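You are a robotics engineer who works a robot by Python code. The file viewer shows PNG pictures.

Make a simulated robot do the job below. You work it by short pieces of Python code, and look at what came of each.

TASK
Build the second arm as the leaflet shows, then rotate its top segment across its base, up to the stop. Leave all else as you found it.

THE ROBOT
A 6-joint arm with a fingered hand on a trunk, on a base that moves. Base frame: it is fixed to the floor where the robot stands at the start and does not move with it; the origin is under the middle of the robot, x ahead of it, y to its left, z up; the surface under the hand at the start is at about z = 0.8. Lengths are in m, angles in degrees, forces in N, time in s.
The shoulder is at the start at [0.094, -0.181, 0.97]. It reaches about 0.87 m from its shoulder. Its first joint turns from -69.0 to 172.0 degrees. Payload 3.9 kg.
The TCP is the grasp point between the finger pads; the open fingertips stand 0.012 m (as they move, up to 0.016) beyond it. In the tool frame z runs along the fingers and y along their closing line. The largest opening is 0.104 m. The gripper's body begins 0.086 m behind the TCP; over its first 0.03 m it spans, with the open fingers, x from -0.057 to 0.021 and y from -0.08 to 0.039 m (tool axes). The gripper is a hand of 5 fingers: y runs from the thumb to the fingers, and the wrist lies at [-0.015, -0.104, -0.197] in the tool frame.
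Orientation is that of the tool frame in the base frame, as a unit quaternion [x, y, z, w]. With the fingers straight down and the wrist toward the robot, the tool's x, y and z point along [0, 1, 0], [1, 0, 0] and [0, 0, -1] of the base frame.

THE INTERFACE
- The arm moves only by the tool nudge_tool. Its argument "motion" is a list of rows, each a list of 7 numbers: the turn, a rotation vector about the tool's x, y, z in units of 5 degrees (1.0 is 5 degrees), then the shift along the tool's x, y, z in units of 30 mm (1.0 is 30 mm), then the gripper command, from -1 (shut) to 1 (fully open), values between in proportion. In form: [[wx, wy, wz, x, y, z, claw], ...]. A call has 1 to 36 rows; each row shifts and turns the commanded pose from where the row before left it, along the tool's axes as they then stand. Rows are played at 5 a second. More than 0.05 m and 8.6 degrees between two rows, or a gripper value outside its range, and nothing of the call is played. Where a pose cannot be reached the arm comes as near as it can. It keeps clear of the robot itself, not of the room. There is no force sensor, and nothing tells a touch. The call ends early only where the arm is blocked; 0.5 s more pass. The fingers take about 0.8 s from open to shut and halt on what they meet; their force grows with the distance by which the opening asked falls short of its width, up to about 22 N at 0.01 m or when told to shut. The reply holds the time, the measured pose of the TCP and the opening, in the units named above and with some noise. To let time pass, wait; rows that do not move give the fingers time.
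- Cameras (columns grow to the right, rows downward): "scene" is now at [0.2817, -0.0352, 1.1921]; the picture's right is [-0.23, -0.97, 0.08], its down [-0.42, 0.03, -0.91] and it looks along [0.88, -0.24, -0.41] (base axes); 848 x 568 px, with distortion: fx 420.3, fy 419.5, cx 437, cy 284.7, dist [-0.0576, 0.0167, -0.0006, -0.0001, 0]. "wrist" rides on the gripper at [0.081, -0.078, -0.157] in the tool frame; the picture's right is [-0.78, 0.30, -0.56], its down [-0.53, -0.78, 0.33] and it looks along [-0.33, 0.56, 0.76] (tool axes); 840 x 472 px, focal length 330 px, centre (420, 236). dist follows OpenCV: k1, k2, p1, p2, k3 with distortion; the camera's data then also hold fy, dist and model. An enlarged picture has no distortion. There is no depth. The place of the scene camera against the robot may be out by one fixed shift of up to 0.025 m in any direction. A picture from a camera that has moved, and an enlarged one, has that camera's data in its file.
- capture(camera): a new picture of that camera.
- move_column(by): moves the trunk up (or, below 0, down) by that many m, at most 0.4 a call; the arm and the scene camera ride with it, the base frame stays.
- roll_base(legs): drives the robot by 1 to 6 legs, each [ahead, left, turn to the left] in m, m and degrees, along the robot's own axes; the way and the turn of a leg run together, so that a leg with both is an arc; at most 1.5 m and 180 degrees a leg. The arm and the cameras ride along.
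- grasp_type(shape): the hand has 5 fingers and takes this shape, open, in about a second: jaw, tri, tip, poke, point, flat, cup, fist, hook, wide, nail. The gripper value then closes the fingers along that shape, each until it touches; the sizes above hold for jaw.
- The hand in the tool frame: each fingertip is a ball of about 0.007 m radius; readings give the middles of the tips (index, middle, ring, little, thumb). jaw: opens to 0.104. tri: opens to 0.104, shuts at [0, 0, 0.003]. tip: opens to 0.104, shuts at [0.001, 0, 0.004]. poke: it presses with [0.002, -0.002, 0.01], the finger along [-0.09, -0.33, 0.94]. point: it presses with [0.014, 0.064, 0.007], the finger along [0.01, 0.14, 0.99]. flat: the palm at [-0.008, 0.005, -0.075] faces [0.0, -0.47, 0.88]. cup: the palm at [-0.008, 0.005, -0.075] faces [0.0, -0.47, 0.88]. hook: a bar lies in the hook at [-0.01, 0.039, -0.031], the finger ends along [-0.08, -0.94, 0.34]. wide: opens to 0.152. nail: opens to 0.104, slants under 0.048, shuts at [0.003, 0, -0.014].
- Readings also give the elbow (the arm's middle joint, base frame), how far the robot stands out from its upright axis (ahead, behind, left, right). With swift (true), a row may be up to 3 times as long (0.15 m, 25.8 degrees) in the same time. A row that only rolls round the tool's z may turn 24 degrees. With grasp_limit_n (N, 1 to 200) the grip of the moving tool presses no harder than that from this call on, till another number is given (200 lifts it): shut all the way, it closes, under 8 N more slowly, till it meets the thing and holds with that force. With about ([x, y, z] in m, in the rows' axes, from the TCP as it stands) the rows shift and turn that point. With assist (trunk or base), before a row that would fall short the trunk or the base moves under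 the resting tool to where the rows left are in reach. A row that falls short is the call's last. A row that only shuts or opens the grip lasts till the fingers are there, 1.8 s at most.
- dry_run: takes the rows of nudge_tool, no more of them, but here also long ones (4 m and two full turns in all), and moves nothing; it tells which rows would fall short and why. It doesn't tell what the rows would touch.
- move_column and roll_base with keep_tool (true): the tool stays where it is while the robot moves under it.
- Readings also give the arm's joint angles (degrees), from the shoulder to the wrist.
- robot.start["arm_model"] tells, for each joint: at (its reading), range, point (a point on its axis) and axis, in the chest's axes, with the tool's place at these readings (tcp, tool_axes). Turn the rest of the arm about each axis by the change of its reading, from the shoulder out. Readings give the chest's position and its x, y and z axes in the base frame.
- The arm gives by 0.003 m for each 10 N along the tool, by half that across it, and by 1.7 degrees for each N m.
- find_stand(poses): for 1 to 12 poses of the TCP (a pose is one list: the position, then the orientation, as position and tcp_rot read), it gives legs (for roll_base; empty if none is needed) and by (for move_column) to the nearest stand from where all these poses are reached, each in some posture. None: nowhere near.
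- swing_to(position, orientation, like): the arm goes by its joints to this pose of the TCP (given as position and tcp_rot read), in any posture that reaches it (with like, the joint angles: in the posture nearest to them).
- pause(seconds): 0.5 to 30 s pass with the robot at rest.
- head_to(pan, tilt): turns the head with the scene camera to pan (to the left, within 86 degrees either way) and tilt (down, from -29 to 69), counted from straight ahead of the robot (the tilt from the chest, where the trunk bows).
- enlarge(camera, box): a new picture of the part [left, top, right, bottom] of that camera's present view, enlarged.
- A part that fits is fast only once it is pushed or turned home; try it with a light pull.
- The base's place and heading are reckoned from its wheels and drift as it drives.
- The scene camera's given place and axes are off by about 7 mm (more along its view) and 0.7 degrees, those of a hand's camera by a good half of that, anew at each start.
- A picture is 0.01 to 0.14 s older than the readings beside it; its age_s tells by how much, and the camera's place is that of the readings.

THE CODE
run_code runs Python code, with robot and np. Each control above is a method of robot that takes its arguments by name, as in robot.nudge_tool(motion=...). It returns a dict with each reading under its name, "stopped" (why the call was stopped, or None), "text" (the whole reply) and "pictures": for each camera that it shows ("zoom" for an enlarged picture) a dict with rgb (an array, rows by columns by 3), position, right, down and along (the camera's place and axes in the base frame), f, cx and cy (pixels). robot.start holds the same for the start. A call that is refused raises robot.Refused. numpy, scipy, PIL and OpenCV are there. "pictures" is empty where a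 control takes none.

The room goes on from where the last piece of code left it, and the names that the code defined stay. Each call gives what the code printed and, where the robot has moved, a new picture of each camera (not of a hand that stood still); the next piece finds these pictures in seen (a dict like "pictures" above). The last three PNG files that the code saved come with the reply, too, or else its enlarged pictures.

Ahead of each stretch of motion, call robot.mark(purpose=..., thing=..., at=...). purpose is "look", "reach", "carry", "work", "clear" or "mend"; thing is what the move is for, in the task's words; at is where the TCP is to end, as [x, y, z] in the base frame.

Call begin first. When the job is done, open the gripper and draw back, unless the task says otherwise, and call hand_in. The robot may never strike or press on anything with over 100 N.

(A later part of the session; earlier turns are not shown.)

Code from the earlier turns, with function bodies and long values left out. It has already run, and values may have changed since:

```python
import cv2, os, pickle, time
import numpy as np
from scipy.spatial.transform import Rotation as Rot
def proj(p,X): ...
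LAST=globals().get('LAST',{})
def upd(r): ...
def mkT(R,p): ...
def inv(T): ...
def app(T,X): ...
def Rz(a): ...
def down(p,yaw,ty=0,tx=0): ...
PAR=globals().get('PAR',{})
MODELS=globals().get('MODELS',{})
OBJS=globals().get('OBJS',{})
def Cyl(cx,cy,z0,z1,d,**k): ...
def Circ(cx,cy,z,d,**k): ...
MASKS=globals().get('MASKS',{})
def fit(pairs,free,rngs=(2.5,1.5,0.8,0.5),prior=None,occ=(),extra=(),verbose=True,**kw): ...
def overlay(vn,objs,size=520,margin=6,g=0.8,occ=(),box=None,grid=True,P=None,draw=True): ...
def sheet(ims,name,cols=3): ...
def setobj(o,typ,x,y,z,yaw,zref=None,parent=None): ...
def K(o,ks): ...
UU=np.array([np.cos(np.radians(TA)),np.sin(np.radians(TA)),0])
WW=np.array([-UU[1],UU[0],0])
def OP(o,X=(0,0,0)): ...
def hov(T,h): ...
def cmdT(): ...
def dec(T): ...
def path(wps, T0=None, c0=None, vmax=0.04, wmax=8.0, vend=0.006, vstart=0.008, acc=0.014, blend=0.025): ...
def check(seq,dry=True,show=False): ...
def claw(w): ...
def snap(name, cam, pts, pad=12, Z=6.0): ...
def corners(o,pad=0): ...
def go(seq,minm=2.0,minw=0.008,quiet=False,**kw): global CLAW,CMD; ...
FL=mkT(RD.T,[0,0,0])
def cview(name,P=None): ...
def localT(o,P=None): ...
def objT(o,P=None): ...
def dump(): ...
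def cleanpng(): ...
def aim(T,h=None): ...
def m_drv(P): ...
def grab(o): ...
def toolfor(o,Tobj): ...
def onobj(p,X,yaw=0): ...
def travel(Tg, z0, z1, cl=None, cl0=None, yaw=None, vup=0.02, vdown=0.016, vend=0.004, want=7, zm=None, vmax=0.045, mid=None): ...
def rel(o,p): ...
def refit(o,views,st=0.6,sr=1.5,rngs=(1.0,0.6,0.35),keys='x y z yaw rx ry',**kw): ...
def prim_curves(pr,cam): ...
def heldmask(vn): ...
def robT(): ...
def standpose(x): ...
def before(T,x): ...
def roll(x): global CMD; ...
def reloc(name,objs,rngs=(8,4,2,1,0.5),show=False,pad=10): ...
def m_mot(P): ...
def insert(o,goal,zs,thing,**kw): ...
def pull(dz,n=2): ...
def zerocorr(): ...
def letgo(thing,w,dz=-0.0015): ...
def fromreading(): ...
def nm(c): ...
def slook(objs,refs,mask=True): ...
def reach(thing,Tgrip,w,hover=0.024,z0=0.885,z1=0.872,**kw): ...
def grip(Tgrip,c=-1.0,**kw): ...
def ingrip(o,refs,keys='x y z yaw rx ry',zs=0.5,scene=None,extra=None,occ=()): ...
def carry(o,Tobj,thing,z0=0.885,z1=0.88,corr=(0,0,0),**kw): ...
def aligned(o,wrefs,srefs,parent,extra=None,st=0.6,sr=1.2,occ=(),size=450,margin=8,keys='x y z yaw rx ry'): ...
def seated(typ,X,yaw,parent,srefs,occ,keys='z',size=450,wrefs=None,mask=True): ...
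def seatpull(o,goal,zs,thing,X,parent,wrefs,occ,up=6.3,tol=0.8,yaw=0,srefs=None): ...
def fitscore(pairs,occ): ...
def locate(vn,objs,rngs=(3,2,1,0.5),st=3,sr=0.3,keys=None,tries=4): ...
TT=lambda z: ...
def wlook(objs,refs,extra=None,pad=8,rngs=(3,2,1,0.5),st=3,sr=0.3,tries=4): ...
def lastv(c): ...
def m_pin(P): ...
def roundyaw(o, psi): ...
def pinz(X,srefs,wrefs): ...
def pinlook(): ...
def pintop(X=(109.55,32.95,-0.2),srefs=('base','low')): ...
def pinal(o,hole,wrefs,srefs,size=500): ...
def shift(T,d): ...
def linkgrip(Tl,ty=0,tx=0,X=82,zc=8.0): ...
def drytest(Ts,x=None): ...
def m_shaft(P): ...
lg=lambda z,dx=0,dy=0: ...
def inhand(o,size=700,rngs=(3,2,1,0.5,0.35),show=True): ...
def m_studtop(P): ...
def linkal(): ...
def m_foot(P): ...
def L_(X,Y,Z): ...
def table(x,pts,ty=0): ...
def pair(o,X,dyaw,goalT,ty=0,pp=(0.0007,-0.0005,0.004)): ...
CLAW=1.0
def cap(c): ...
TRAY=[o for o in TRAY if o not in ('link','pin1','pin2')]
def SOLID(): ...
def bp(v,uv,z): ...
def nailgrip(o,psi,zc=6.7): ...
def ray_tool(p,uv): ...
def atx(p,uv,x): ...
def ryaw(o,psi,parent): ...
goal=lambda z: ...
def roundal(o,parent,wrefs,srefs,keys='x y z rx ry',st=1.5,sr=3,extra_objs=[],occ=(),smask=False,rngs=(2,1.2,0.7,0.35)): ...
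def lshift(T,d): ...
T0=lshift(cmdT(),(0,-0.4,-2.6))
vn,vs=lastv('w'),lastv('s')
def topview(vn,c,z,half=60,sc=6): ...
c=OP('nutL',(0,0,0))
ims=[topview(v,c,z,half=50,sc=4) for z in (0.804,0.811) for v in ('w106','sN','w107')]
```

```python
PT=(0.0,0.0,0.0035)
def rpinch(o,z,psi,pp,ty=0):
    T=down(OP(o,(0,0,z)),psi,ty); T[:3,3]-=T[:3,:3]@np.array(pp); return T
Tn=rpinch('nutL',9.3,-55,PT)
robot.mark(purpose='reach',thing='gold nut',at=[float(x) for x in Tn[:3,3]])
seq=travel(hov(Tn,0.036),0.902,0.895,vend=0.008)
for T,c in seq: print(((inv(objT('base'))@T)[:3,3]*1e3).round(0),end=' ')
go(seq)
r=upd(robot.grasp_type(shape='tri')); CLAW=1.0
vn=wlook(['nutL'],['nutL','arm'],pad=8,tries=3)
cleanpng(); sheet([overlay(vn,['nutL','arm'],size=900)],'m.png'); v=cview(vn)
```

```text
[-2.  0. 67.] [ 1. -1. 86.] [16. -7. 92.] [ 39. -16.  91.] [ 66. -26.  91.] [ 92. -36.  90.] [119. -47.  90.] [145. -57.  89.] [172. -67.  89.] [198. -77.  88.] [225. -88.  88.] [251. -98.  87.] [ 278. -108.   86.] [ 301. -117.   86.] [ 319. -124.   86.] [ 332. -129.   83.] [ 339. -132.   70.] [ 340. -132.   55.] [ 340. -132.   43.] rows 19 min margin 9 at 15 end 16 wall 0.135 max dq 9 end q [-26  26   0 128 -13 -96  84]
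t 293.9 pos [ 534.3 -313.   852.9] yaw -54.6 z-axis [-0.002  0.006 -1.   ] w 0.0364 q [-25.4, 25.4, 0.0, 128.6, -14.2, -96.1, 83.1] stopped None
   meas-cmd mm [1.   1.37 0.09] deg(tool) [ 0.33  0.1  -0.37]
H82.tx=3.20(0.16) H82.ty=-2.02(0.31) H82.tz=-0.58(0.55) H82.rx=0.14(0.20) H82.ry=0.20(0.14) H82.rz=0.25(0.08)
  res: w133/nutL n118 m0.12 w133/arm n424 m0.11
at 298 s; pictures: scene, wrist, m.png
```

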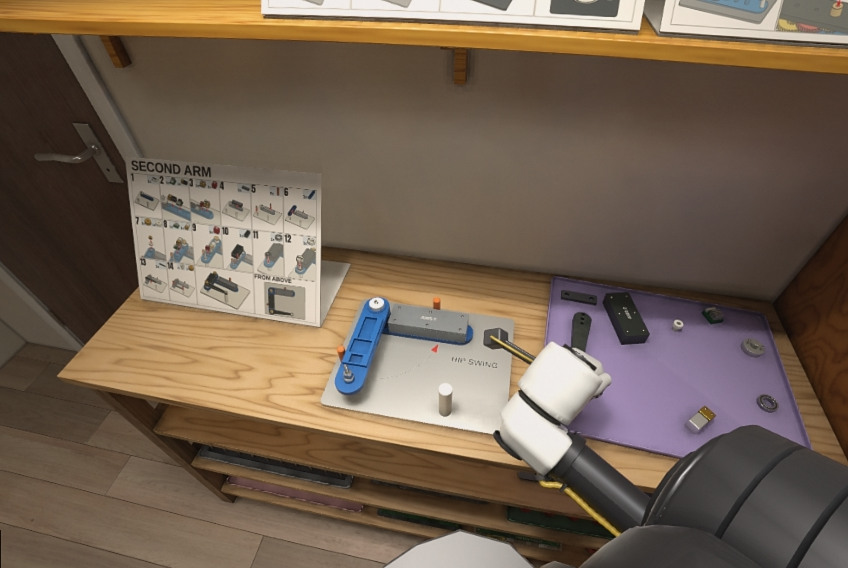

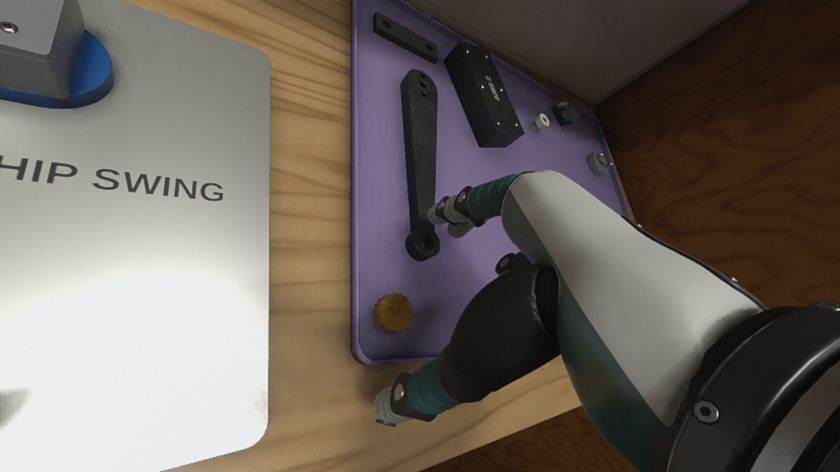

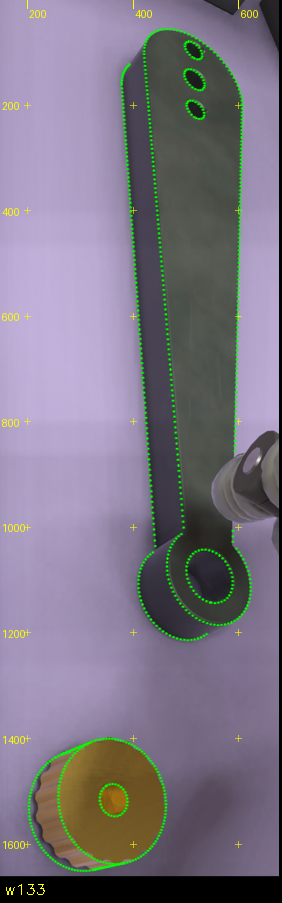

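```python
def m_nut(P): return [Cyl(0,0,P['nut.z0'],P['nut.h'],P['nut.d']),Circ(0,0,P['nut.h'],P['nut.di'])]
MODELS['nut']=m_nut; PAR['nut.z0']=2.5
fit([(v,'nutL') for v in ('w106','w107','w133','sN')],['nutL.x','nutL.y','nut.z0','nut.h','nut.d','nut.di'],rngs=(1.5,1,0.6,0.4),occ=[])
ims=[overlay(v,['nutL'],size=350) for v in ('w106','w133')]
cview('w133'); refit('nutL',['w133'],keys='x y',rngs=(0.7,0.4))
Tn=rpinch('nutL',9.3,-55,PT); Tg=aim(Tn)
seq=path([(hov(Tg,0.024),claw(0.05),0.006),(hov(Tg,0.013),claw(0.031),0.006),(Tg,claw(0.031),0.007)],vmax=0.012,vend=0.003,blend=0.004)
print([(round((T[2,3]-Tg[2,3])*1e3),round(c,2)) for T,c in seq])
go(seq+[(Tg,-1.0)],grasp_limit_n=15); print(LAST['fingertips'])
vn=wlook(['nutL'],['arm'],pad=10,tries=2); heldmask(vn)
fit([(vn,'nutL')],K('nutL','x y z rx ry'),prior={'nutL.z':(0,0.3),'nutL.rx':(0,1.5),'nutL.ry':(0,1.5)},rngs=(2,1.2,0.7,0.4))
ims.append(overlay(vn,['nutL'],size=500,margin=15)); cview(vn); grab('nutL'); TRAY.remove('nutL')
Lk=inv(objT('nutL'))@objT('TIPS'); print((app(Lk,np.array(LAST['fingertips']))*1e3).round(1)[[0,1,4]])
cleanpng(); sheet(ims,'m.png',cols=3)
```

```text
nutL.x=533.04(0.05) nutL.y=-314.31(0.07) nut.z0=4.12(0.12) nut.h=14.04(0.07) nut.d=25.49(0.09) nut.di=6.46(0.16)
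  res: w106/nutL n139 m0.10 w107/nutL n139 m0.12 w133/nutL n113 m0.18 sN/nutL n126 m0.20
nutL.x=533.34(0.08) nutL.y=-314.13(0.11)
  res: w133/nutL n128 m0.13
[(31, 0.61), (27, 0.22), (22, -0.1), (17, -0.28), (11, -0.39), (5, -0.4), (0, -0.4)]
rows 8 min margin 17 at 0 end 22 wall 0.243 max dq 1 end q [-26  21   0 122 -18 -89  83]
t 303.4 pos [ 530.2 -311.7  816.3] yaw -55.1 z-axis [ 0.005 -0.003 -1.   ] w 0.0227 q [-25.8, 20.0, 0.0, 122.7, -19.3, -89.5, 82.4] stopped None
   meas-cmd mm [ 0.04  0.45 -1.09] deg(tool) [-0.06  0.07 -0.14]
[[0.0094, 0.0189, 0.0046], [-0.0094, 0.0182, 0.0028], [-0.0256, -0.0065, -0.0623], [-0.0368, -0.0077, -0.0671], [0.0004, -0.0141, 0.0015]]
H83.tx=1.80(0.25) H83.ty=-2.02(0.71) H83.tz=0.57(0.79) H83.rx=0.10(0.23) H83.ry=0.05(0.17) H83.rz=0.04(0.12)
  res: w134/arm n320 m0.06
nutL.x=534.82(0.20) nutL.y=-316.40(0.35) nutL.z=-0.00(0.29) nutL.rx=0.09(1.04) nutL.ry=-0.05(0.99)
  res: w134/nutL n100 m0.13
nutL.x=3.5 nutL.y=1.0 nutL.z=-14.0 nutL.yaw=55.2 nutL.rx=-0.0 nutL.ry=0.2
[[ 15.7  -7.9   9.4]
 [ -0.2 -18.   11.2]
 [-10.6  14.1  12.4]]
at 303 s; pictures: scene, wrist, m.png
```

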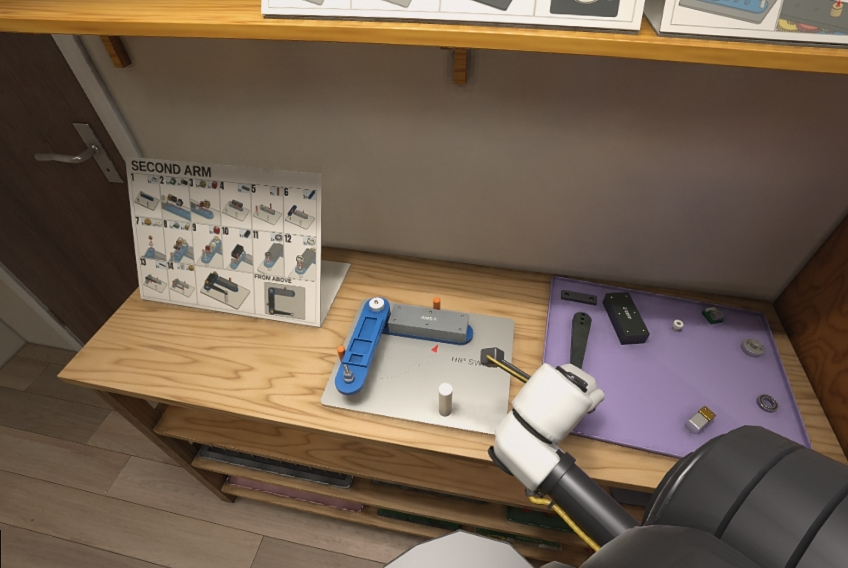

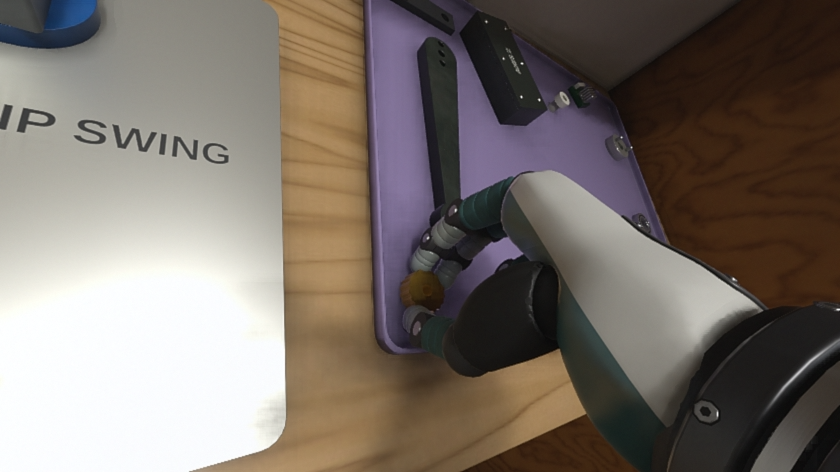

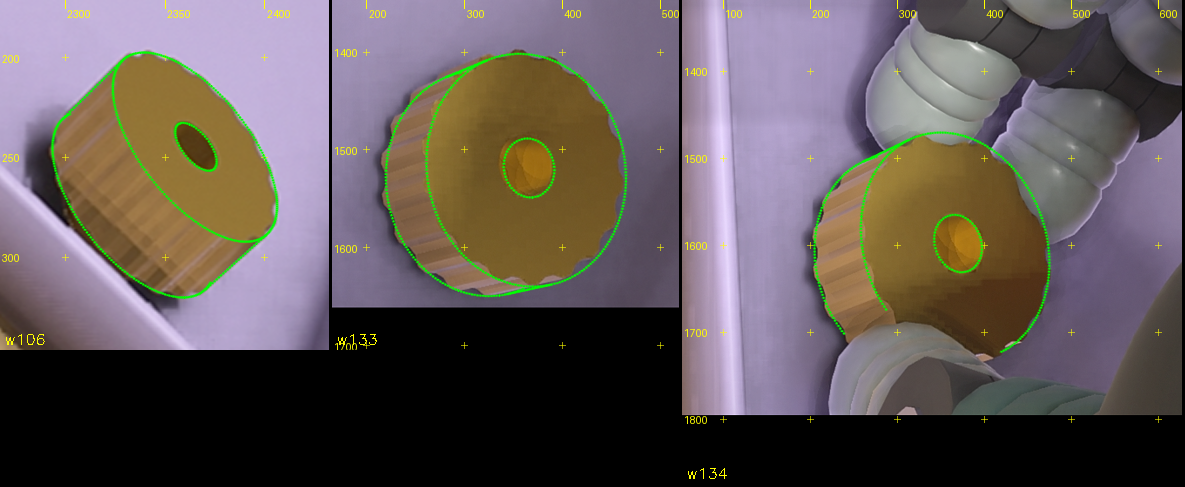

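```python
yw=ryaw('nutL',95,'link'); goal=lambda z:onobj('link',(0,0,z),yw)
Tg=toolfor('nutL',goal(31.5)); Tg[:3,3]-=np.array((1.5,-3.0,-0.5))*1e-3
seq=travel(Tg,0.880,0.903,yaw=95,vmax=0.04)
for T,c in seq: print(((inv(objT('base'))@T)[:3,3]*1e3).round(0),round(dec(T)[3]),end=' ')
check(seq)
for psi in (90,60,30,0,-30,-60,-90):
    print(psi,drytest([down(L_(0,0,34),psi)])[:90])
```

```text
[ 339. -136.   22.] -55 [ 339. -136.   42.] -55 [ 336. -135.   62.] -54 [ 324. -130.   71.] -49 [ 307. -123.   72.] -41 [ 289. -116.   74.] -33 [ 271. -109.   75.] -25 [ 253. -101.   76.] -17 [235. -94.  77.] -9 [217. -87.  78.] -1 [199. -80.  80.] 7 [181. -72.  81.] 15 [162. -65.  82.] 23 [144. -58.  83.] 31 [126. -51.  85.] 39 [108. -43.  86.] 47 [ 90. -36.  87.] 55 [ 72. -29.  88.] 63 [ 54. -22.  89.] 71 [ 36. -15.  91.] 79 [21. -8. 92.] 86 [10. -4. 92.] 91 [ 3. -1. 92.] 94 [ 0.  0. 88.] 95 rows 24 min margin 11 at 3 end 17 wall 0.096 max dq 9 end q [ 49  12   0  56  46 -98 -77]
dry: every row is in reach
fingertips at the last pose, as now bent (base frame): [[0.784, -0.046, 0.894], [0.802, -0.046, 0.895], [0.821, -0.069, 0.96], [0.831, -0.068, 0.965], [0.795, -0.078, 0.896]]
90 every row is in reach
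60 every row is in reach
30 every row is in reach
0 every row is in reach
-30 every row is in reach
-60 every row is in reach
-90 every row is in reach
at 303 s; pictures: scene, wrist
```

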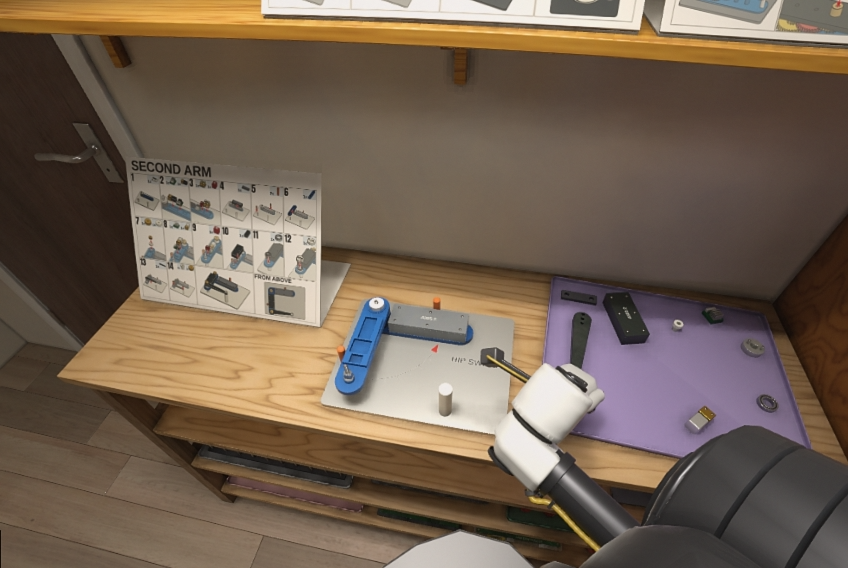

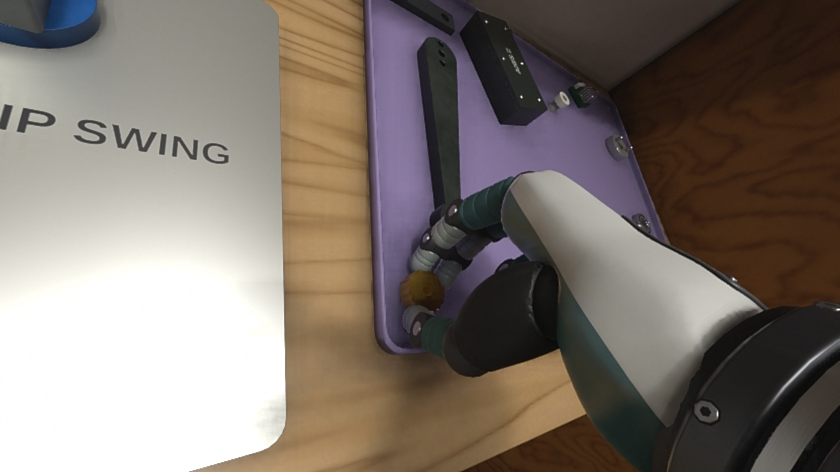

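```python
robot.mark(purpose='carry',thing='gold nut',at=[float(x) for x in Tg[:3,3]])
go(seq)
def m_nuthole(P): return [Circ(0,0,P['nut.h'],P['nut.di'])]
MODELS['nuthole']=m_nuthole
ims=roundal('nutL','link',['link','grey','low','base','wash'],['base','link','grey'],rngs=(2.5,1.5,0.8,0.5))
cleanpng(); sheet(ims,'m.png',cols=3)
```

```text
rows 24 min margin 11 at 3 end 17 wall 0.096 max dq 9 end q [ 49  12   0  56  46 -98 -77]
t 309.1 pos [795.  -60.6 898.8] yaw 94.9 z-axis [-0.002 -0.002 -1.   ] w 0.0226 q [47.6, 12.3, 0.0, 59.6, 46.1, -99.5, -74.9] stopped None
   meas-cmd mm [-0.83  0.68  1.  ] deg(tool) [0.27 0.11 0.09]
H84.tx=1.44(0.06) H84.ty=-2.54(0.07) H84.tz=0.17(0.11) H84.rx=-0.06(0.08) H84.ry=-0.09(0.06) H84.rz=-0.01(0.03)
  res: w135/link n1155 m0.07 w135/grey n308 m0.10 w135/low n119 m0.15 w135/base n43 m0.12 w135/wash n85 m0.09
s136.tx=0.23(0.22) s136.ty=-0.01(0.28) s136.tz=-0.16(0.25) s136.rx=-0.00(0.02) s136.ry=0.00(0.02) s136.rz=0.02(0.02)
  res: s136/base n386 m0.11 s136/link n1284 m0.05 s136/grey n334 m0.17
nutL.x=3.19(0.19) nutL.y=0.87(0.18) nutL.z=-13.87(0.19) nutL.rx=1.07(0.68) nutL.ry=0.34(0.86)
  res: w135/nutL n98 m0.16 s136/nutL n127 m0.17
nutL in link: xyz [-0.07 -0.23 32.26] yaw -5.03 lean x -0.75 y -0.71 deg
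at 309 s; pictures: scene, wrist, m.png
```

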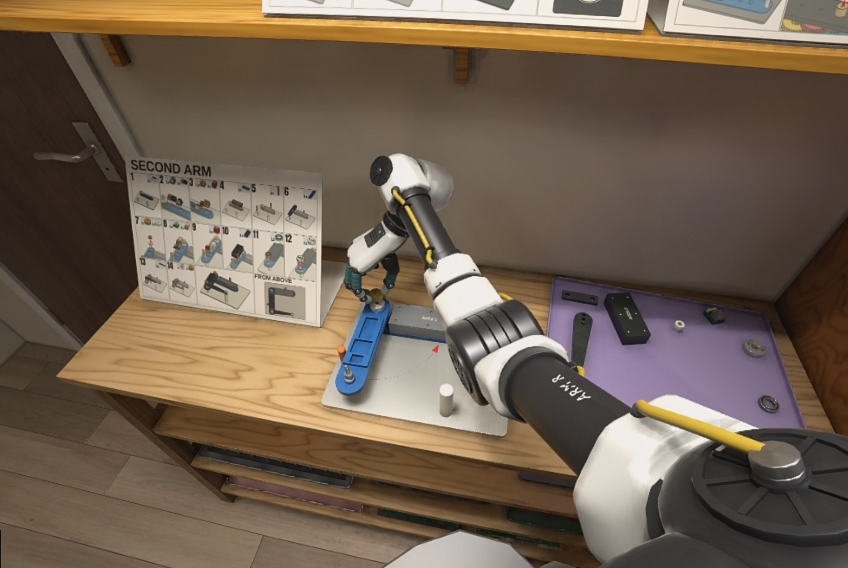

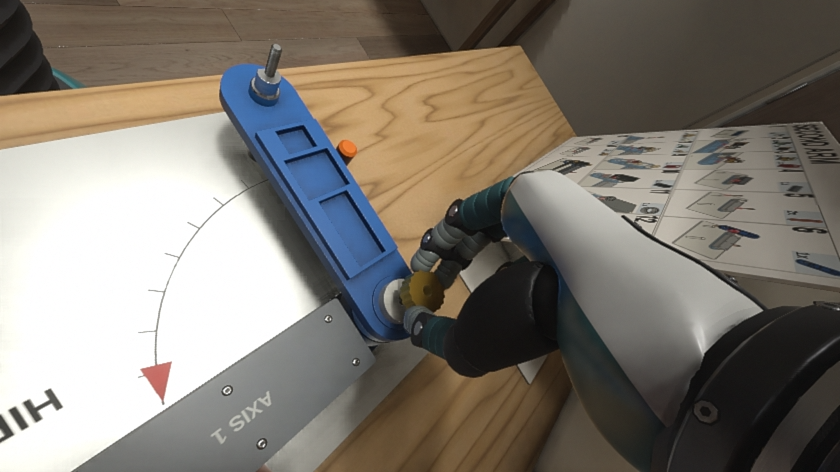

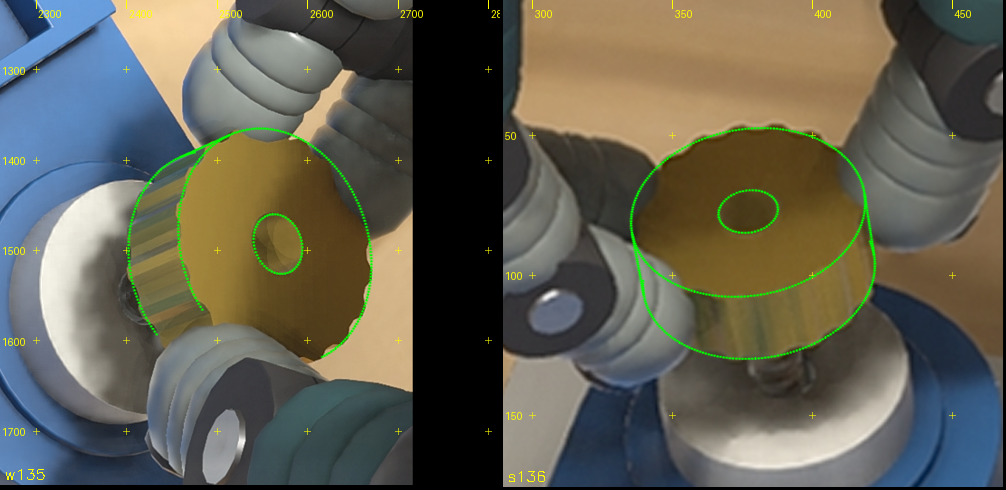

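```python
def holefix(o,views):
    OBJS[o]='nuthole'
    try: refit(o,views,st=1,keys='x y z',rngs=(0.8,0.5,0.3))
    finally: OBJS[o]='nut'
vn,vs=lastv('w'),lastv('s'); cview(vn); holefix('nutL',[vn,vs]); cview(vn); rel('nutL','link')
yw=ryaw('nutL',95,'link'); goal=lambda z:onobj('link',(0,0,z),yw)
zp=insert('nutL',goal,[30,28,26.4,24.8,23,21.2],'gold nut')
ims=roundal('nutL','link',['link','grey','low','base'],['base','link','grey'],rngs=(2.5,1.5,0.8,0.5))
vn,vs=lastv('w'),lastv('s'); cview(vn); holefix('nutL',[vn,vs]); cview(vn); rel('nutL','link')
cleanpng(); sheet(ims,'m.png',cols=3)
```

```text
nutL.x=3.17(0.22) nutL.y=0.90(0.32) nutL.z=-13.84(0.42)
  res: w135/nutL n24 m0.08 s136/nutL n23 m0.11
nutL in link: xyz [-0.05 -0.19 32.28] yaw -5.03 lean x -0.75 y -0.71 deg
rows 6 min margin 17 at 0 end 18 wall 0.098 max dq 2 end q [ 47  13   0  57  46 -97 -78]
t 310.8 pos [795.2 -60.6 889.8] yaw 95.0 z-axis [ 0.013  0.015 -1.   ] w 0.0219 q [46.8, 12.5, 0.0, 59.1, 46.6, -97.7, -76.3] stopped None
   meas-cmd mm [-0.26  0.91  3.08] deg(tool) [-0.36  0.15 -0.01]
by the readings the part is at z 23.28 (asked 21.2)
H85.tx=1.90(0.05) H85.ty=-2.24(0.07) H85.tz=1.74(0.11) H85.rx=0.31(0.08) H85.ry=-0.01(0.05) H85.rz=0.01(0.03)
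  res: w137/link n1146 m0.07 w137/grey n305 m0.10 w137/low n116 m0.12 w137/base n50 m0.16
s138.tx=0.29(0.22) s138.ty=-0.11(0.27) s138.tz=-0.14(0.24) s138.rx=-0.01(0.02) s138.ry=-0.00(0.02) s138.rz=-0.00(0.02)
  res: s138/base n387 m0.08 s138/link n1285 m0.04 s138/grey n336 m0.18
nutL.x=3.04(0.17) nutL.y=1.39(0.18) nutL.z=-13.21(0.18) nutL.rx=1.74(0.68) nutL.ry=0.15(0.80)
  res: w137/nutL n101 m0.16 s138/nutL n131 m0.15
nutL in link: xyz [ 0.13 -0.16 23.41] yaw -4.99 lean x -0.89 y 0.14 deg
nutL.x=2.98(0.20) nutL.y=1.42(0.32) nutL.z=-13.17(0.40)
  res: w137/nutL n25 m0.11 s138/nutL n24 m0.08
nutL in link: xyz [ 0.13 -0.09 23.45] yaw -4.99 lean x -0.89 y 0.14 deg
at 311 s; pictures: scene, wrist, m.png
```

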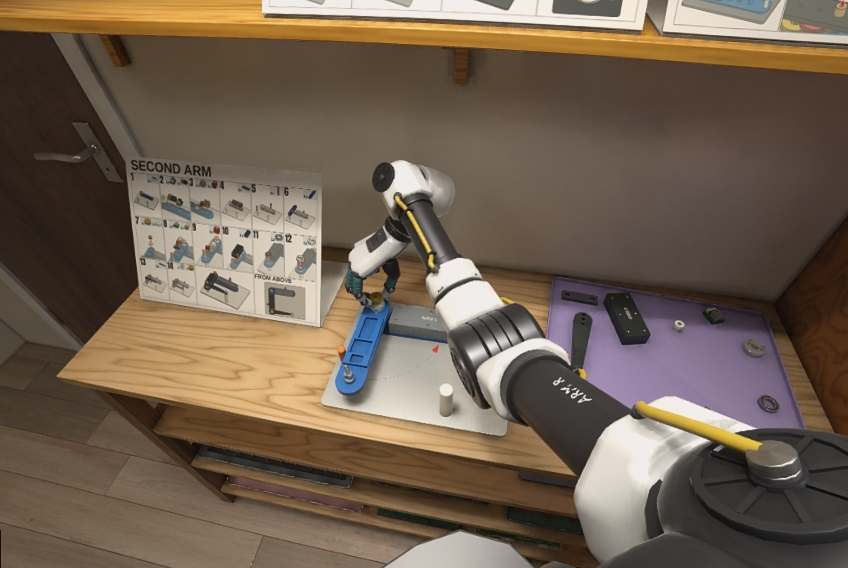

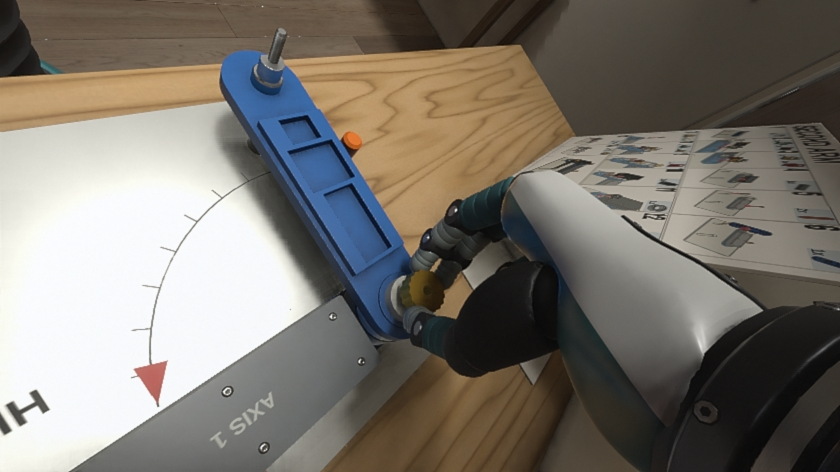

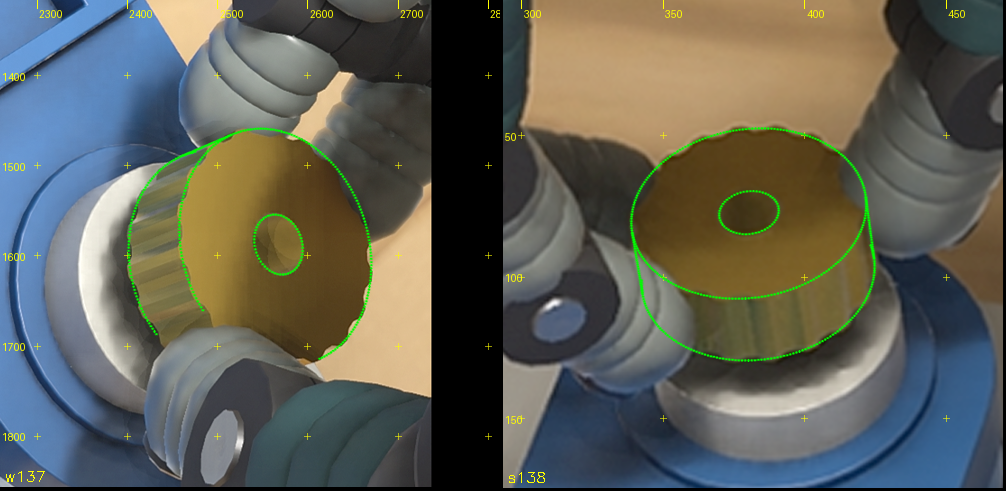

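```python
def twist(o,deg,dz=0.0,step=8.0,c=None,cent=None,**kw):
    # turn the hand about the vertical axis through the held part
    T0=cmdT(); p=app(T0@FL@localT(o),np.array([0,0,0.009])) if cent is None else cent
    n=int(np.ceil(abs(deg)/step)); seq=[]
    for i in range(1,n+1):
        M=mkT(np.eye(3),p+[0,0,dz*1e-3*i/n])@mkT(Rz(deg*i/n),np.zeros(3))@mkT(np.eye(3),-p); seq.append((M@T0,CLAW if c is None else c))
    return go(seq,**kw)
def nutlook(o,parent,wrefs,srefs,show=True):
    ims=roundal(o,parent,wrefs,srefs,rngs=(2,1.2,0.8,0.5))
    vn,vs=lastv('w'),lastv('s'); cview(vn); holefix(o,[vn,vs] if srefs else [vn]); cview(vn); rel(o,parent)
    if show: cleanpng(); sheet(ims,'m.png',cols=3)
    return ims
robot.mark(purpose='work',thing='gold nut',at=[float(x) for x in cmdT()[:3,3]])
twist('nutL',-64,dz=-0.3)
ims=nutlook('nutL','link',['link','grey','low','base'],['base','link','grey'])
```

```text
rows 8 min margin 21 at 0 end 23 wall 0.111 max dq 9 end q [ 27   5   0  88  12 -78 -13]
t 313.2 pos [793.  -60.  889.6] yaw 31.2 z-axis [ 0.016 -0.009 -1.   ] w 0.0215 q [27.3, 4.2, 0.0, 88.7, 11.6, -78.2, -12.8] stopped None
   meas-cmd mm [0.92 1.06 3.18] deg(tool) [-0.1   0.09 -0.16]
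H86.tx=2.08(0.06) H86.ty=-2.30(0.05) H86.tz=1.79(0.08) H86.rx=-0.07(0.04) H86.ry=-0.16(0.08) H86.rz=0.08(0.03)
  res: w139/link n992 m0.08 w139/grey n234 m0.05 w139/low n53 m0.08 w139/base n68 m0.08
s140.tx=0.01(0.25) s140.ty=-0.49(0.29) s140.tz=-0.09(0.25) s140.rx=0.00(0.02) s140.ry=-0.03(0.02) s140.rz=0.01(0.02)
  res: s140/base n226 m0.07 s140/link n1261 m0.06 s140/grey n403 m0.16
nutL.x=2.80(0.43) nutL.y=1.86(0.33) nutL.z=-13.04(0.59) nutL.rx=2.26(0.75) nutL.ry=0.18(0.88)
  res: w139/nutL n103 m0.13 s140/nutL n107 m0.18
nutL in link: xyz [ 0.3  -0.26 23.31] yaw -68.92 lean x -0.74 y 0.90 deg
nutL.x=2.77(0.46) nutL.y=1.92(0.41) nutL.z=-13.02(0.74)
  res: w139/nutL n24 m0.09 s140/nutL n15 m0.08
nutL in link: xyz [ 0.37 -0.28 23.33] yaw -68.92 lean x -0.74 y 0.90 deg
at 313 s; pictures: scene, wrist, m.png
```

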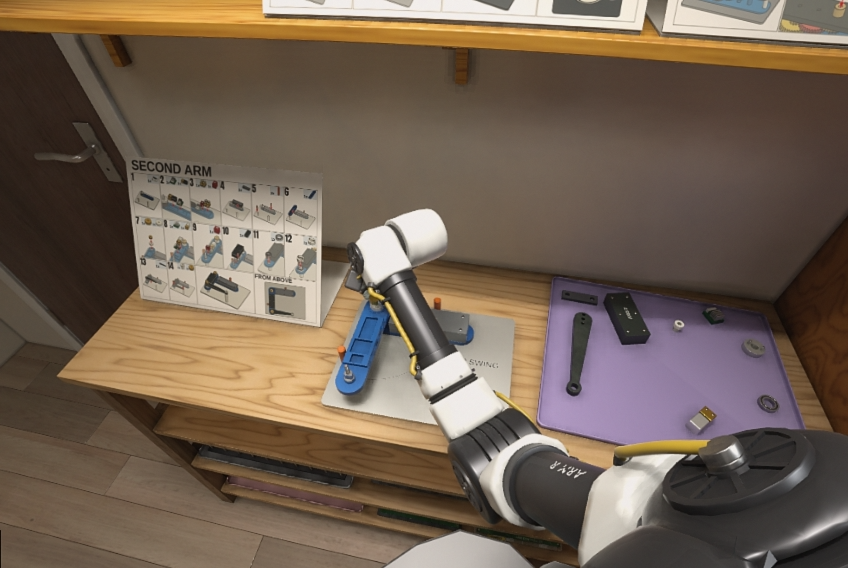

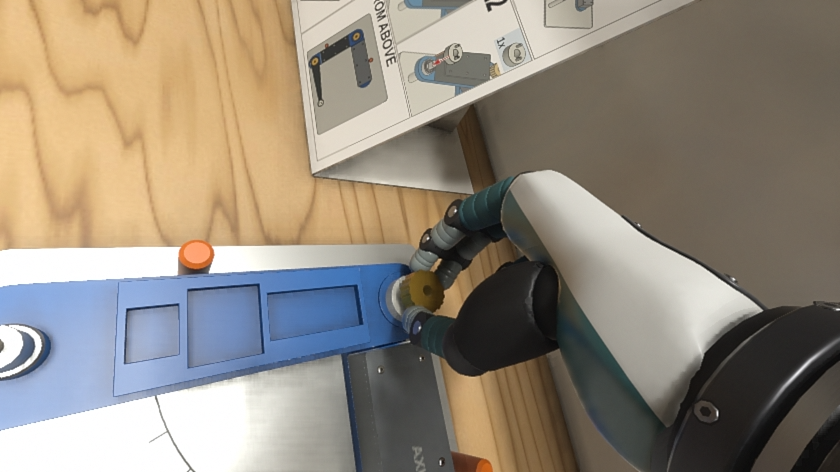

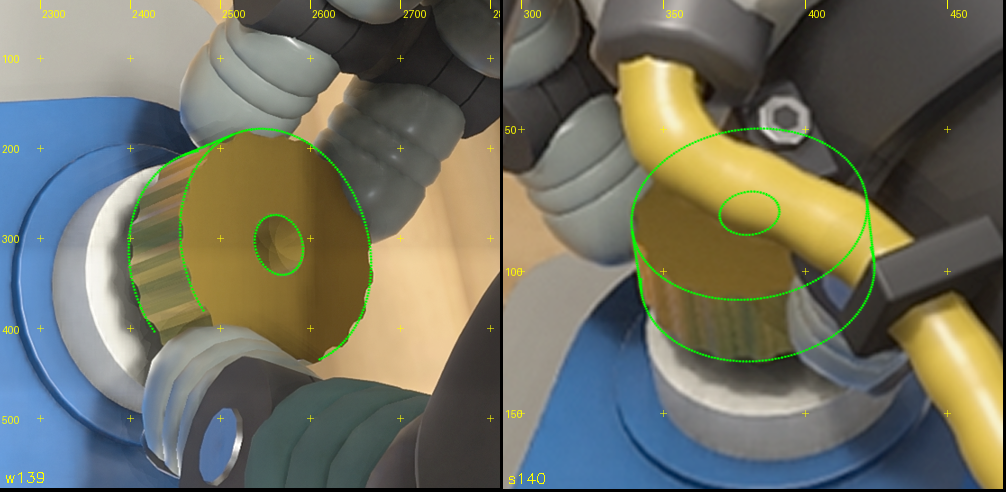

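```python
twist('nutL',-120,dz=-0.4)
ims=roundal('nutL','link',['link','grey','low','base'],None,rngs=(2,1.2,0.8,0.5),st=0.4,sr=1)
def axisz(o,vn,parent='link',X=(0,0),z0=None):
    z0=(inv(objT(parent))@objT(o))[2,3]*1e3 if z0 is None else z0
    setobj('chk','nuthole',X[0],X[1],z0,0,parent=parent); fit([(vn,'chk')],['chk.z'],rngs=(1.2,0.6,0.3),verbose=False); return round(PAR['chk.z'],2)
print([(v,axisz('nutL',v,z0=23.3)) for v in ('w137','s138','w139',lastv('w'))]); v=cview(lastv('w'))
cleanpng(); sheet(ims+[overlay(lastv('w'),['link','pin1'],size=700)],'m.png',cols=3); v=cview(lastv('w'))
```

```text
rows 15 min margin 8 at 10 end 9 wall 0.224 max dq 10 end q [  55  -10    0   30  -39 -101  113]
t 316.6 pos [793.6 -54.7 889.4] yaw -89.1 z-axis [-0.018 -0.01  -1.   ] w 0.0214 q [54.3, -10.2, 0.0, 32.0, -40.0, -102.4, 112.8] stopped None
   meas-cmd mm [1.41 0.82 3.38] deg(tool) [-0.16 -0.05  0.11]
H87.tx=2.31(0.05) H87.ty=-2.47(0.06) H87.tz=1.44(0.10) H87.rx=-0.27(0.05) H87.ry=0.41(0.04) H87.rz=-0.01(0.03)
  res: w141/link n667 m0.05 w141/grey n204 m0.15 w141/low n199 m0.13 w141/base n105 m0.09
nutL.x=2.89(0.23) nutL.y=1.98(0.21) nutL.z=-12.98(0.32) nutL.rx=2.20(0.71) nutL.ry=0.19(0.77)
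  res: w141/nutL n99 m0.17
nutL in link: xyz [-0.26  0.04 22.62] yaw 170.99 lean x 0.93 y -0.08 deg
[('w137', np.float64(23.65)), ('s138', np.float64(23.56)), ('w139', np.float64(23.19)), ('w141', np.float64(22.58))]
at 317 s; pictures: scene, wrist, m.png
```

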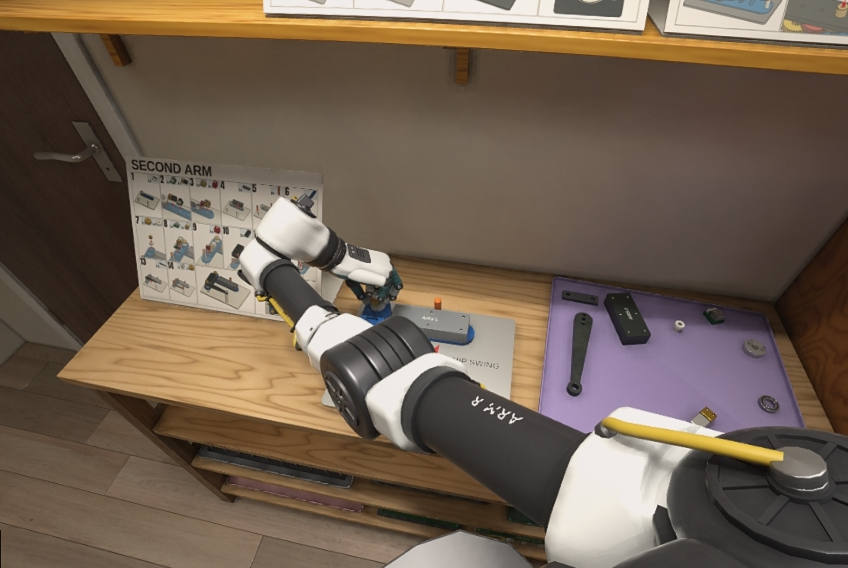

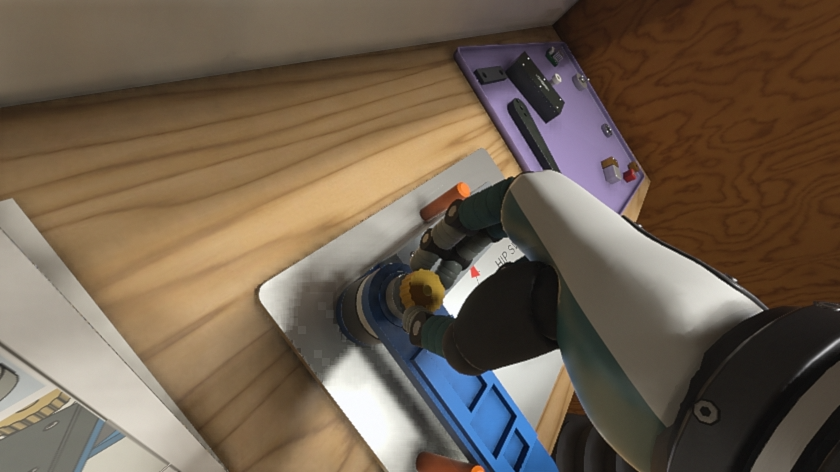

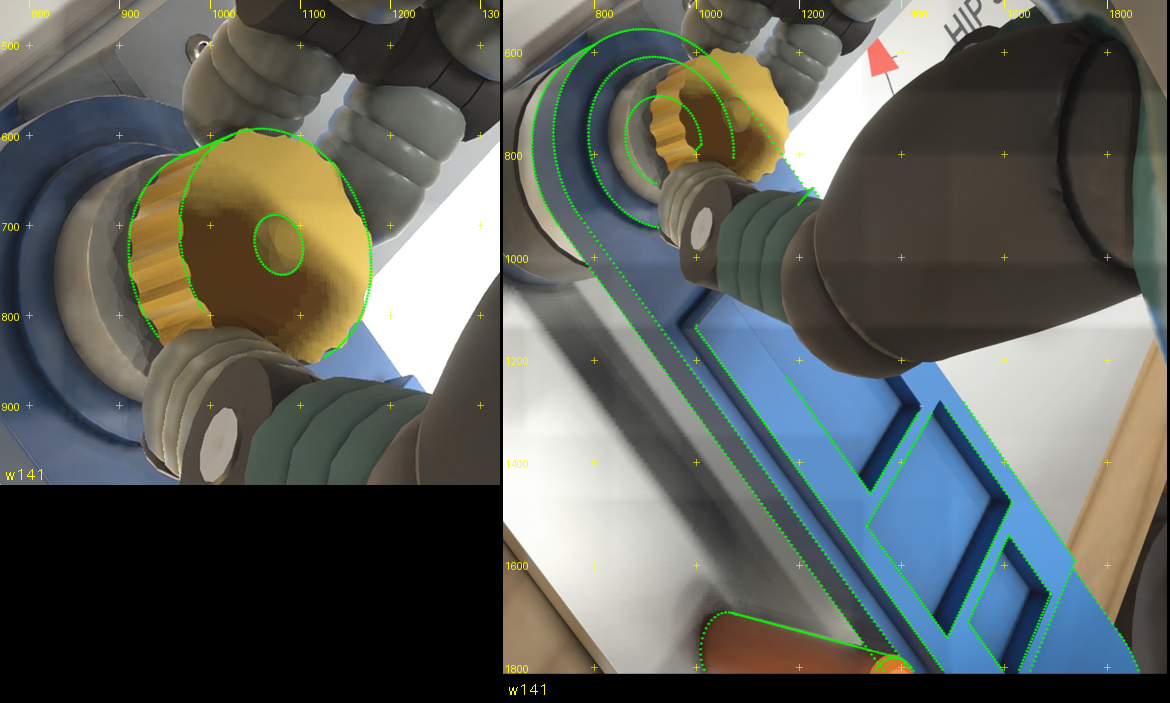

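```python
def rows_of(seq):
    T=cmdT(); rows=[]
    for Tn,c in seq:
        D=inv(T)@Tn; rows.append([round(float(x),7)+0.0 for x in [*(np.degrees(Rot.from_matrix(D[:3,:3]).as_rotvec())/5),*(D[:3,3]/0.03),c]]); T=Tn
    return rows
def stroke(X,zn,psi0,deg,corr,w=0.040,zc=8.8,back=15.5,lim=15,pitch=2.0,off=0.0015,press=0.6):
    # open, wind back to psi0 by pure rolls, shut on the nut (origin at link height zn), turn clockwise by deg
    p=L_(X[0],X[1],zn+zc)+[0,0,0.0035]-np.array(corr)*1e-3; ps=dec(cmdT())[3]
    n=int(np.ceil((psi0-ps)/back)); T1=down(p,ps)
    seq=[(cmdT(),claw(w)),(T1,claw(w))]+[(down(p,ps+(psi0-ps)*i/n),claw(w)) for i in range(1,n+1)]
    Te=down(p,psi0); Te[:3,3]-=Te[:3,1]*off
    seq+=[(Te,claw(w-0.006)),(Te,-1.0)]
    go(seq,grasp_limit_n=lim,quiet=True); print('gripped w',LAST['width'])
    return twist(None,-deg,dz=-pitch*deg/360-press,step=8.5,cent=p)
robot.mark(purpose='work',thing='gold nut',at=[float(x) for x in cmdT()[:3,3]])
setobj('nutL','nut',0,0,22.6,0,parent='link')
stroke((0,0),22.6,97,187,(1.9,-2.5,-0.3))
def nutz(o,wrefs,z0,X=(0,0),size=500):
    vn=wlook([o],wrefs,pad=10,tries=2); heldmask(vn); z=axisz(o,vn,X=X,z0=z0); PAR[o+'.z']=z
    print('nut z',z); im=overlay(vn,[o],size=size,margin=12); cview(vn); return im
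im=nutz('nutL',['link','grey','low','base'],21.6)
cleanpng(); sheet([im,overlay(lastv('w'),['link','pin1'],size=600)],'m.png',cols=3); v=cview(lastv('w'))
```

```text
rows 16 min margin 8 at 3 end 17 wall 0.095 max dq 17 end q [ 49  12   0  54  46 -98 -80]
gripped w 0.0192
rows 22 min margin 8 at 18 end 9 wall 0.108 max dq 10 end q [  54  -10    0   31  -39 -101  114]
t 327.0 pos [793.2 -55.6 886.2] yaw -90.3 z-axis [-0.    -0.004 -1.   ] w 0.0185 q [53.7, -10.1, 0.0, 32.8, -39.9, -102.2, 114.1] stopped None
   meas-cmd mm [-0.9   1.26  0.79] deg(tool) [-0.23  0.    0.25]
H88.tx=1.30(0.06) H88.ty=-2.72(0.06) H88.tz=-0.02(0.10) H88.rx=-0.34(0.06) H88.ry=0.31(0.04) H88.rz=-0.11(0.03)
  res: w142/link n636 m0.05 w142/grey n211 m0.12 w142/low n194 m0.13 w142/base n105 m0.15
nut z 22.14
at 327 s; pictures: scene, wrist, m.png
```

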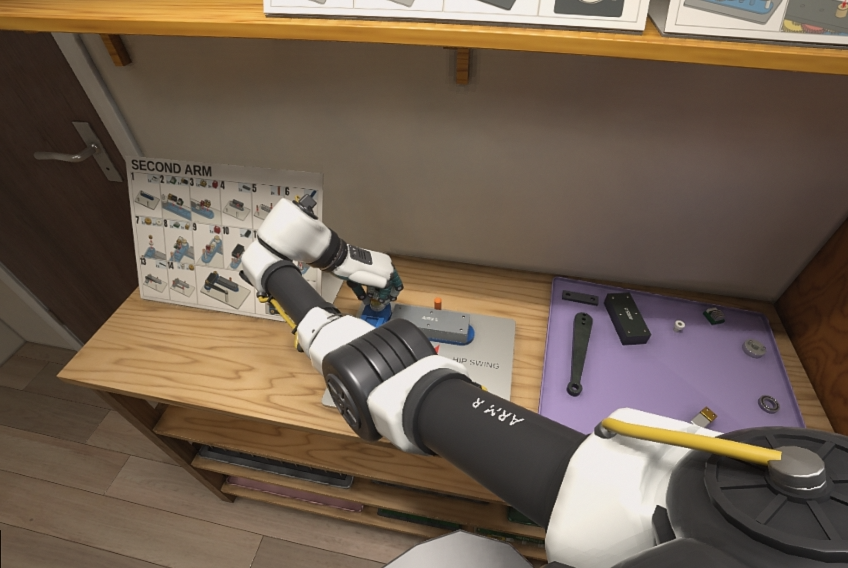

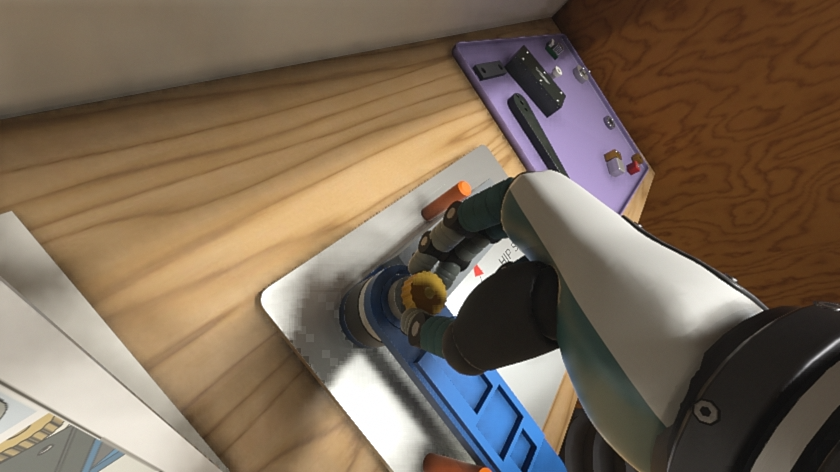

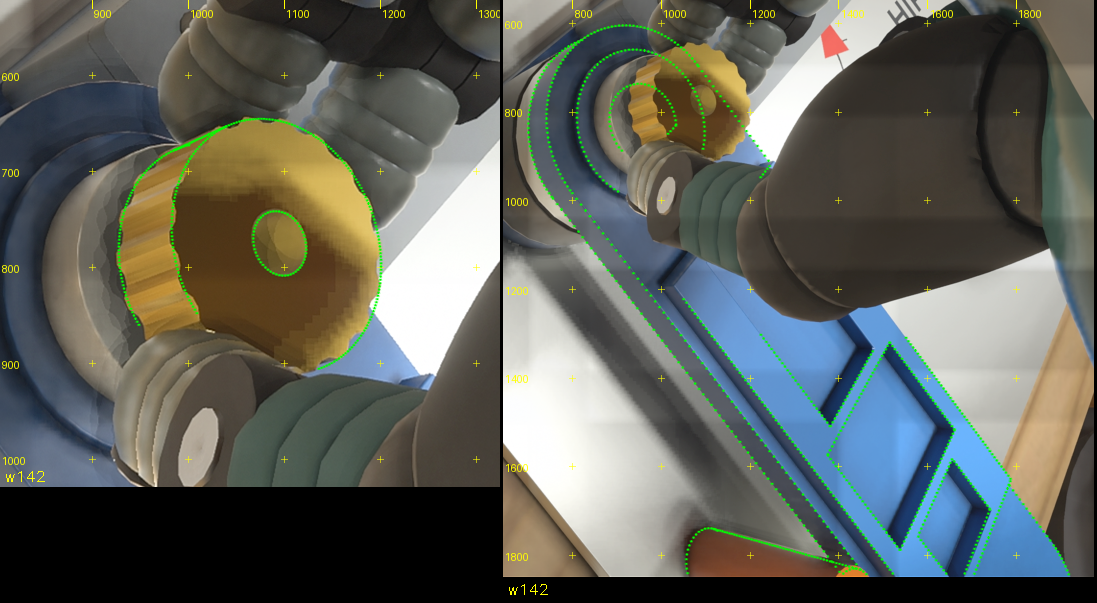

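```python
def knurl():
    p=robot.enlarge(camera='wrist',box=[385,260,465,325])['pictures']['zoom']; return p['rgb']
def regrip(X,zn,psi0,corr,w=0.040,zc=8.8,back=15.5,lim=15,off=0.0015):
    p=L_(X[0],X[1],zn+zc)+[0,0,0.0035]-np.array(corr)*1e-3; ps=dec(cmdT())[3]
    n=int(np.ceil((psi0-ps)/back)); T1=down(p,ps)
    seq=[(cmdT(),claw(w)),(T1,claw(w))]+[(down(p,ps+(psi0-ps)*i/n),claw(w)) for i in range(1,n+1)]
    Te=down(p,psi0); Te[:3,3]-=Te[:3,1]*off
    seq+=[(Te,claw(w-0.006)),(Te,-1.0)]
    go(seq,grasp_limit_n=lim,quiet=True); print('gripped w',LAST['width']); return p
CORR=(1.5,-2.6,-0.3)
p=regrip((0,0),22.1,97,CORR); k0=knurl()
im0=nutz('nutL',['link','grey','low','base'],22.5,size=400)
vs=slook(['nutL'],['base','link','grey']); MASKS[vs]=[]; print('scene z',axisz('nutL',vs,z0=22.4)); im1=overlay(vs,['nutL','wash'],size=400,margin=10,occ=['nutL']); cview(lastv('w'))
twist(None,-187,dz=-1.1,step=8.5,cent=p); k1=knurl()
im2=nutz('nutL',['link','grey','low','base'],21.6,size=400)
cleanpng(); sheet([im0,im1,im2],'m.png',cols=3); sheet([k0,k1],'a.png',cols=2)
```

```text
rows 17 min margin 8 at 3 end 17 wall 0.095 max dq 16 end q [ 49  12   0  54  46 -98 -79]
gripped w 0.0184
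H89.tx=0.92(0.05) H89.ty=-2.58(0.07) H89.tz=-0.28(0.11) H89.rx=0.12(0.08) H89.ry=-0.08(0.06) H89.rz=0.14(0.03)
  res: w143/link n1137 m0.06 w143/grey n307 m0.08 w143/low n121 m0.12 w143/base n43 m0.15
nut z 22.36
s144.tx=0.14(0.23) s144.ty=-0.88(0.30) s144.tz=-1.19(0.27) s144.rx=0.03(0.02) s144.ry=-0.05(0.02) s144.rz=-0.00(0.02)
  res: s144/base n384 m0.23 s144/link n1270 m0.10 s144/grey n329 m0.17
scene z 22.34
rows 22 min margin 8 at 18 end 9 wall 0.108 max dq 10 end q [  55  -10    0   31  -39 -101  114]
t 337.7 pos [794.4 -56.7 886.9] yaw -90.4 z-axis [ 0.008 -0.01  -1.   ] w 0.0184 q [53.3, -10.1, 0.0, 33.5, -40.3, -102.3, 114.2] stopped None
   meas-cmd mm [-0.09  0.06  1.45] deg(tool) [-0.57  0.46  0.37]
H90.tx=0.78(0.06) H90.ty=-3.45(0.07) H90.tz=-0.76(0.10) H90.rx=-0.48(0.07) H90.ry=0.12(0.04) H90.rz=-0.10(0.03)
  res: w145/link n635 m0.06 w145/grey n203 m0.08 w145/low n191 m0.13 w145/base n99 m0.12
nut z 21.56
at 338 s; pictures: scene, wrist, m.png, a.png
```

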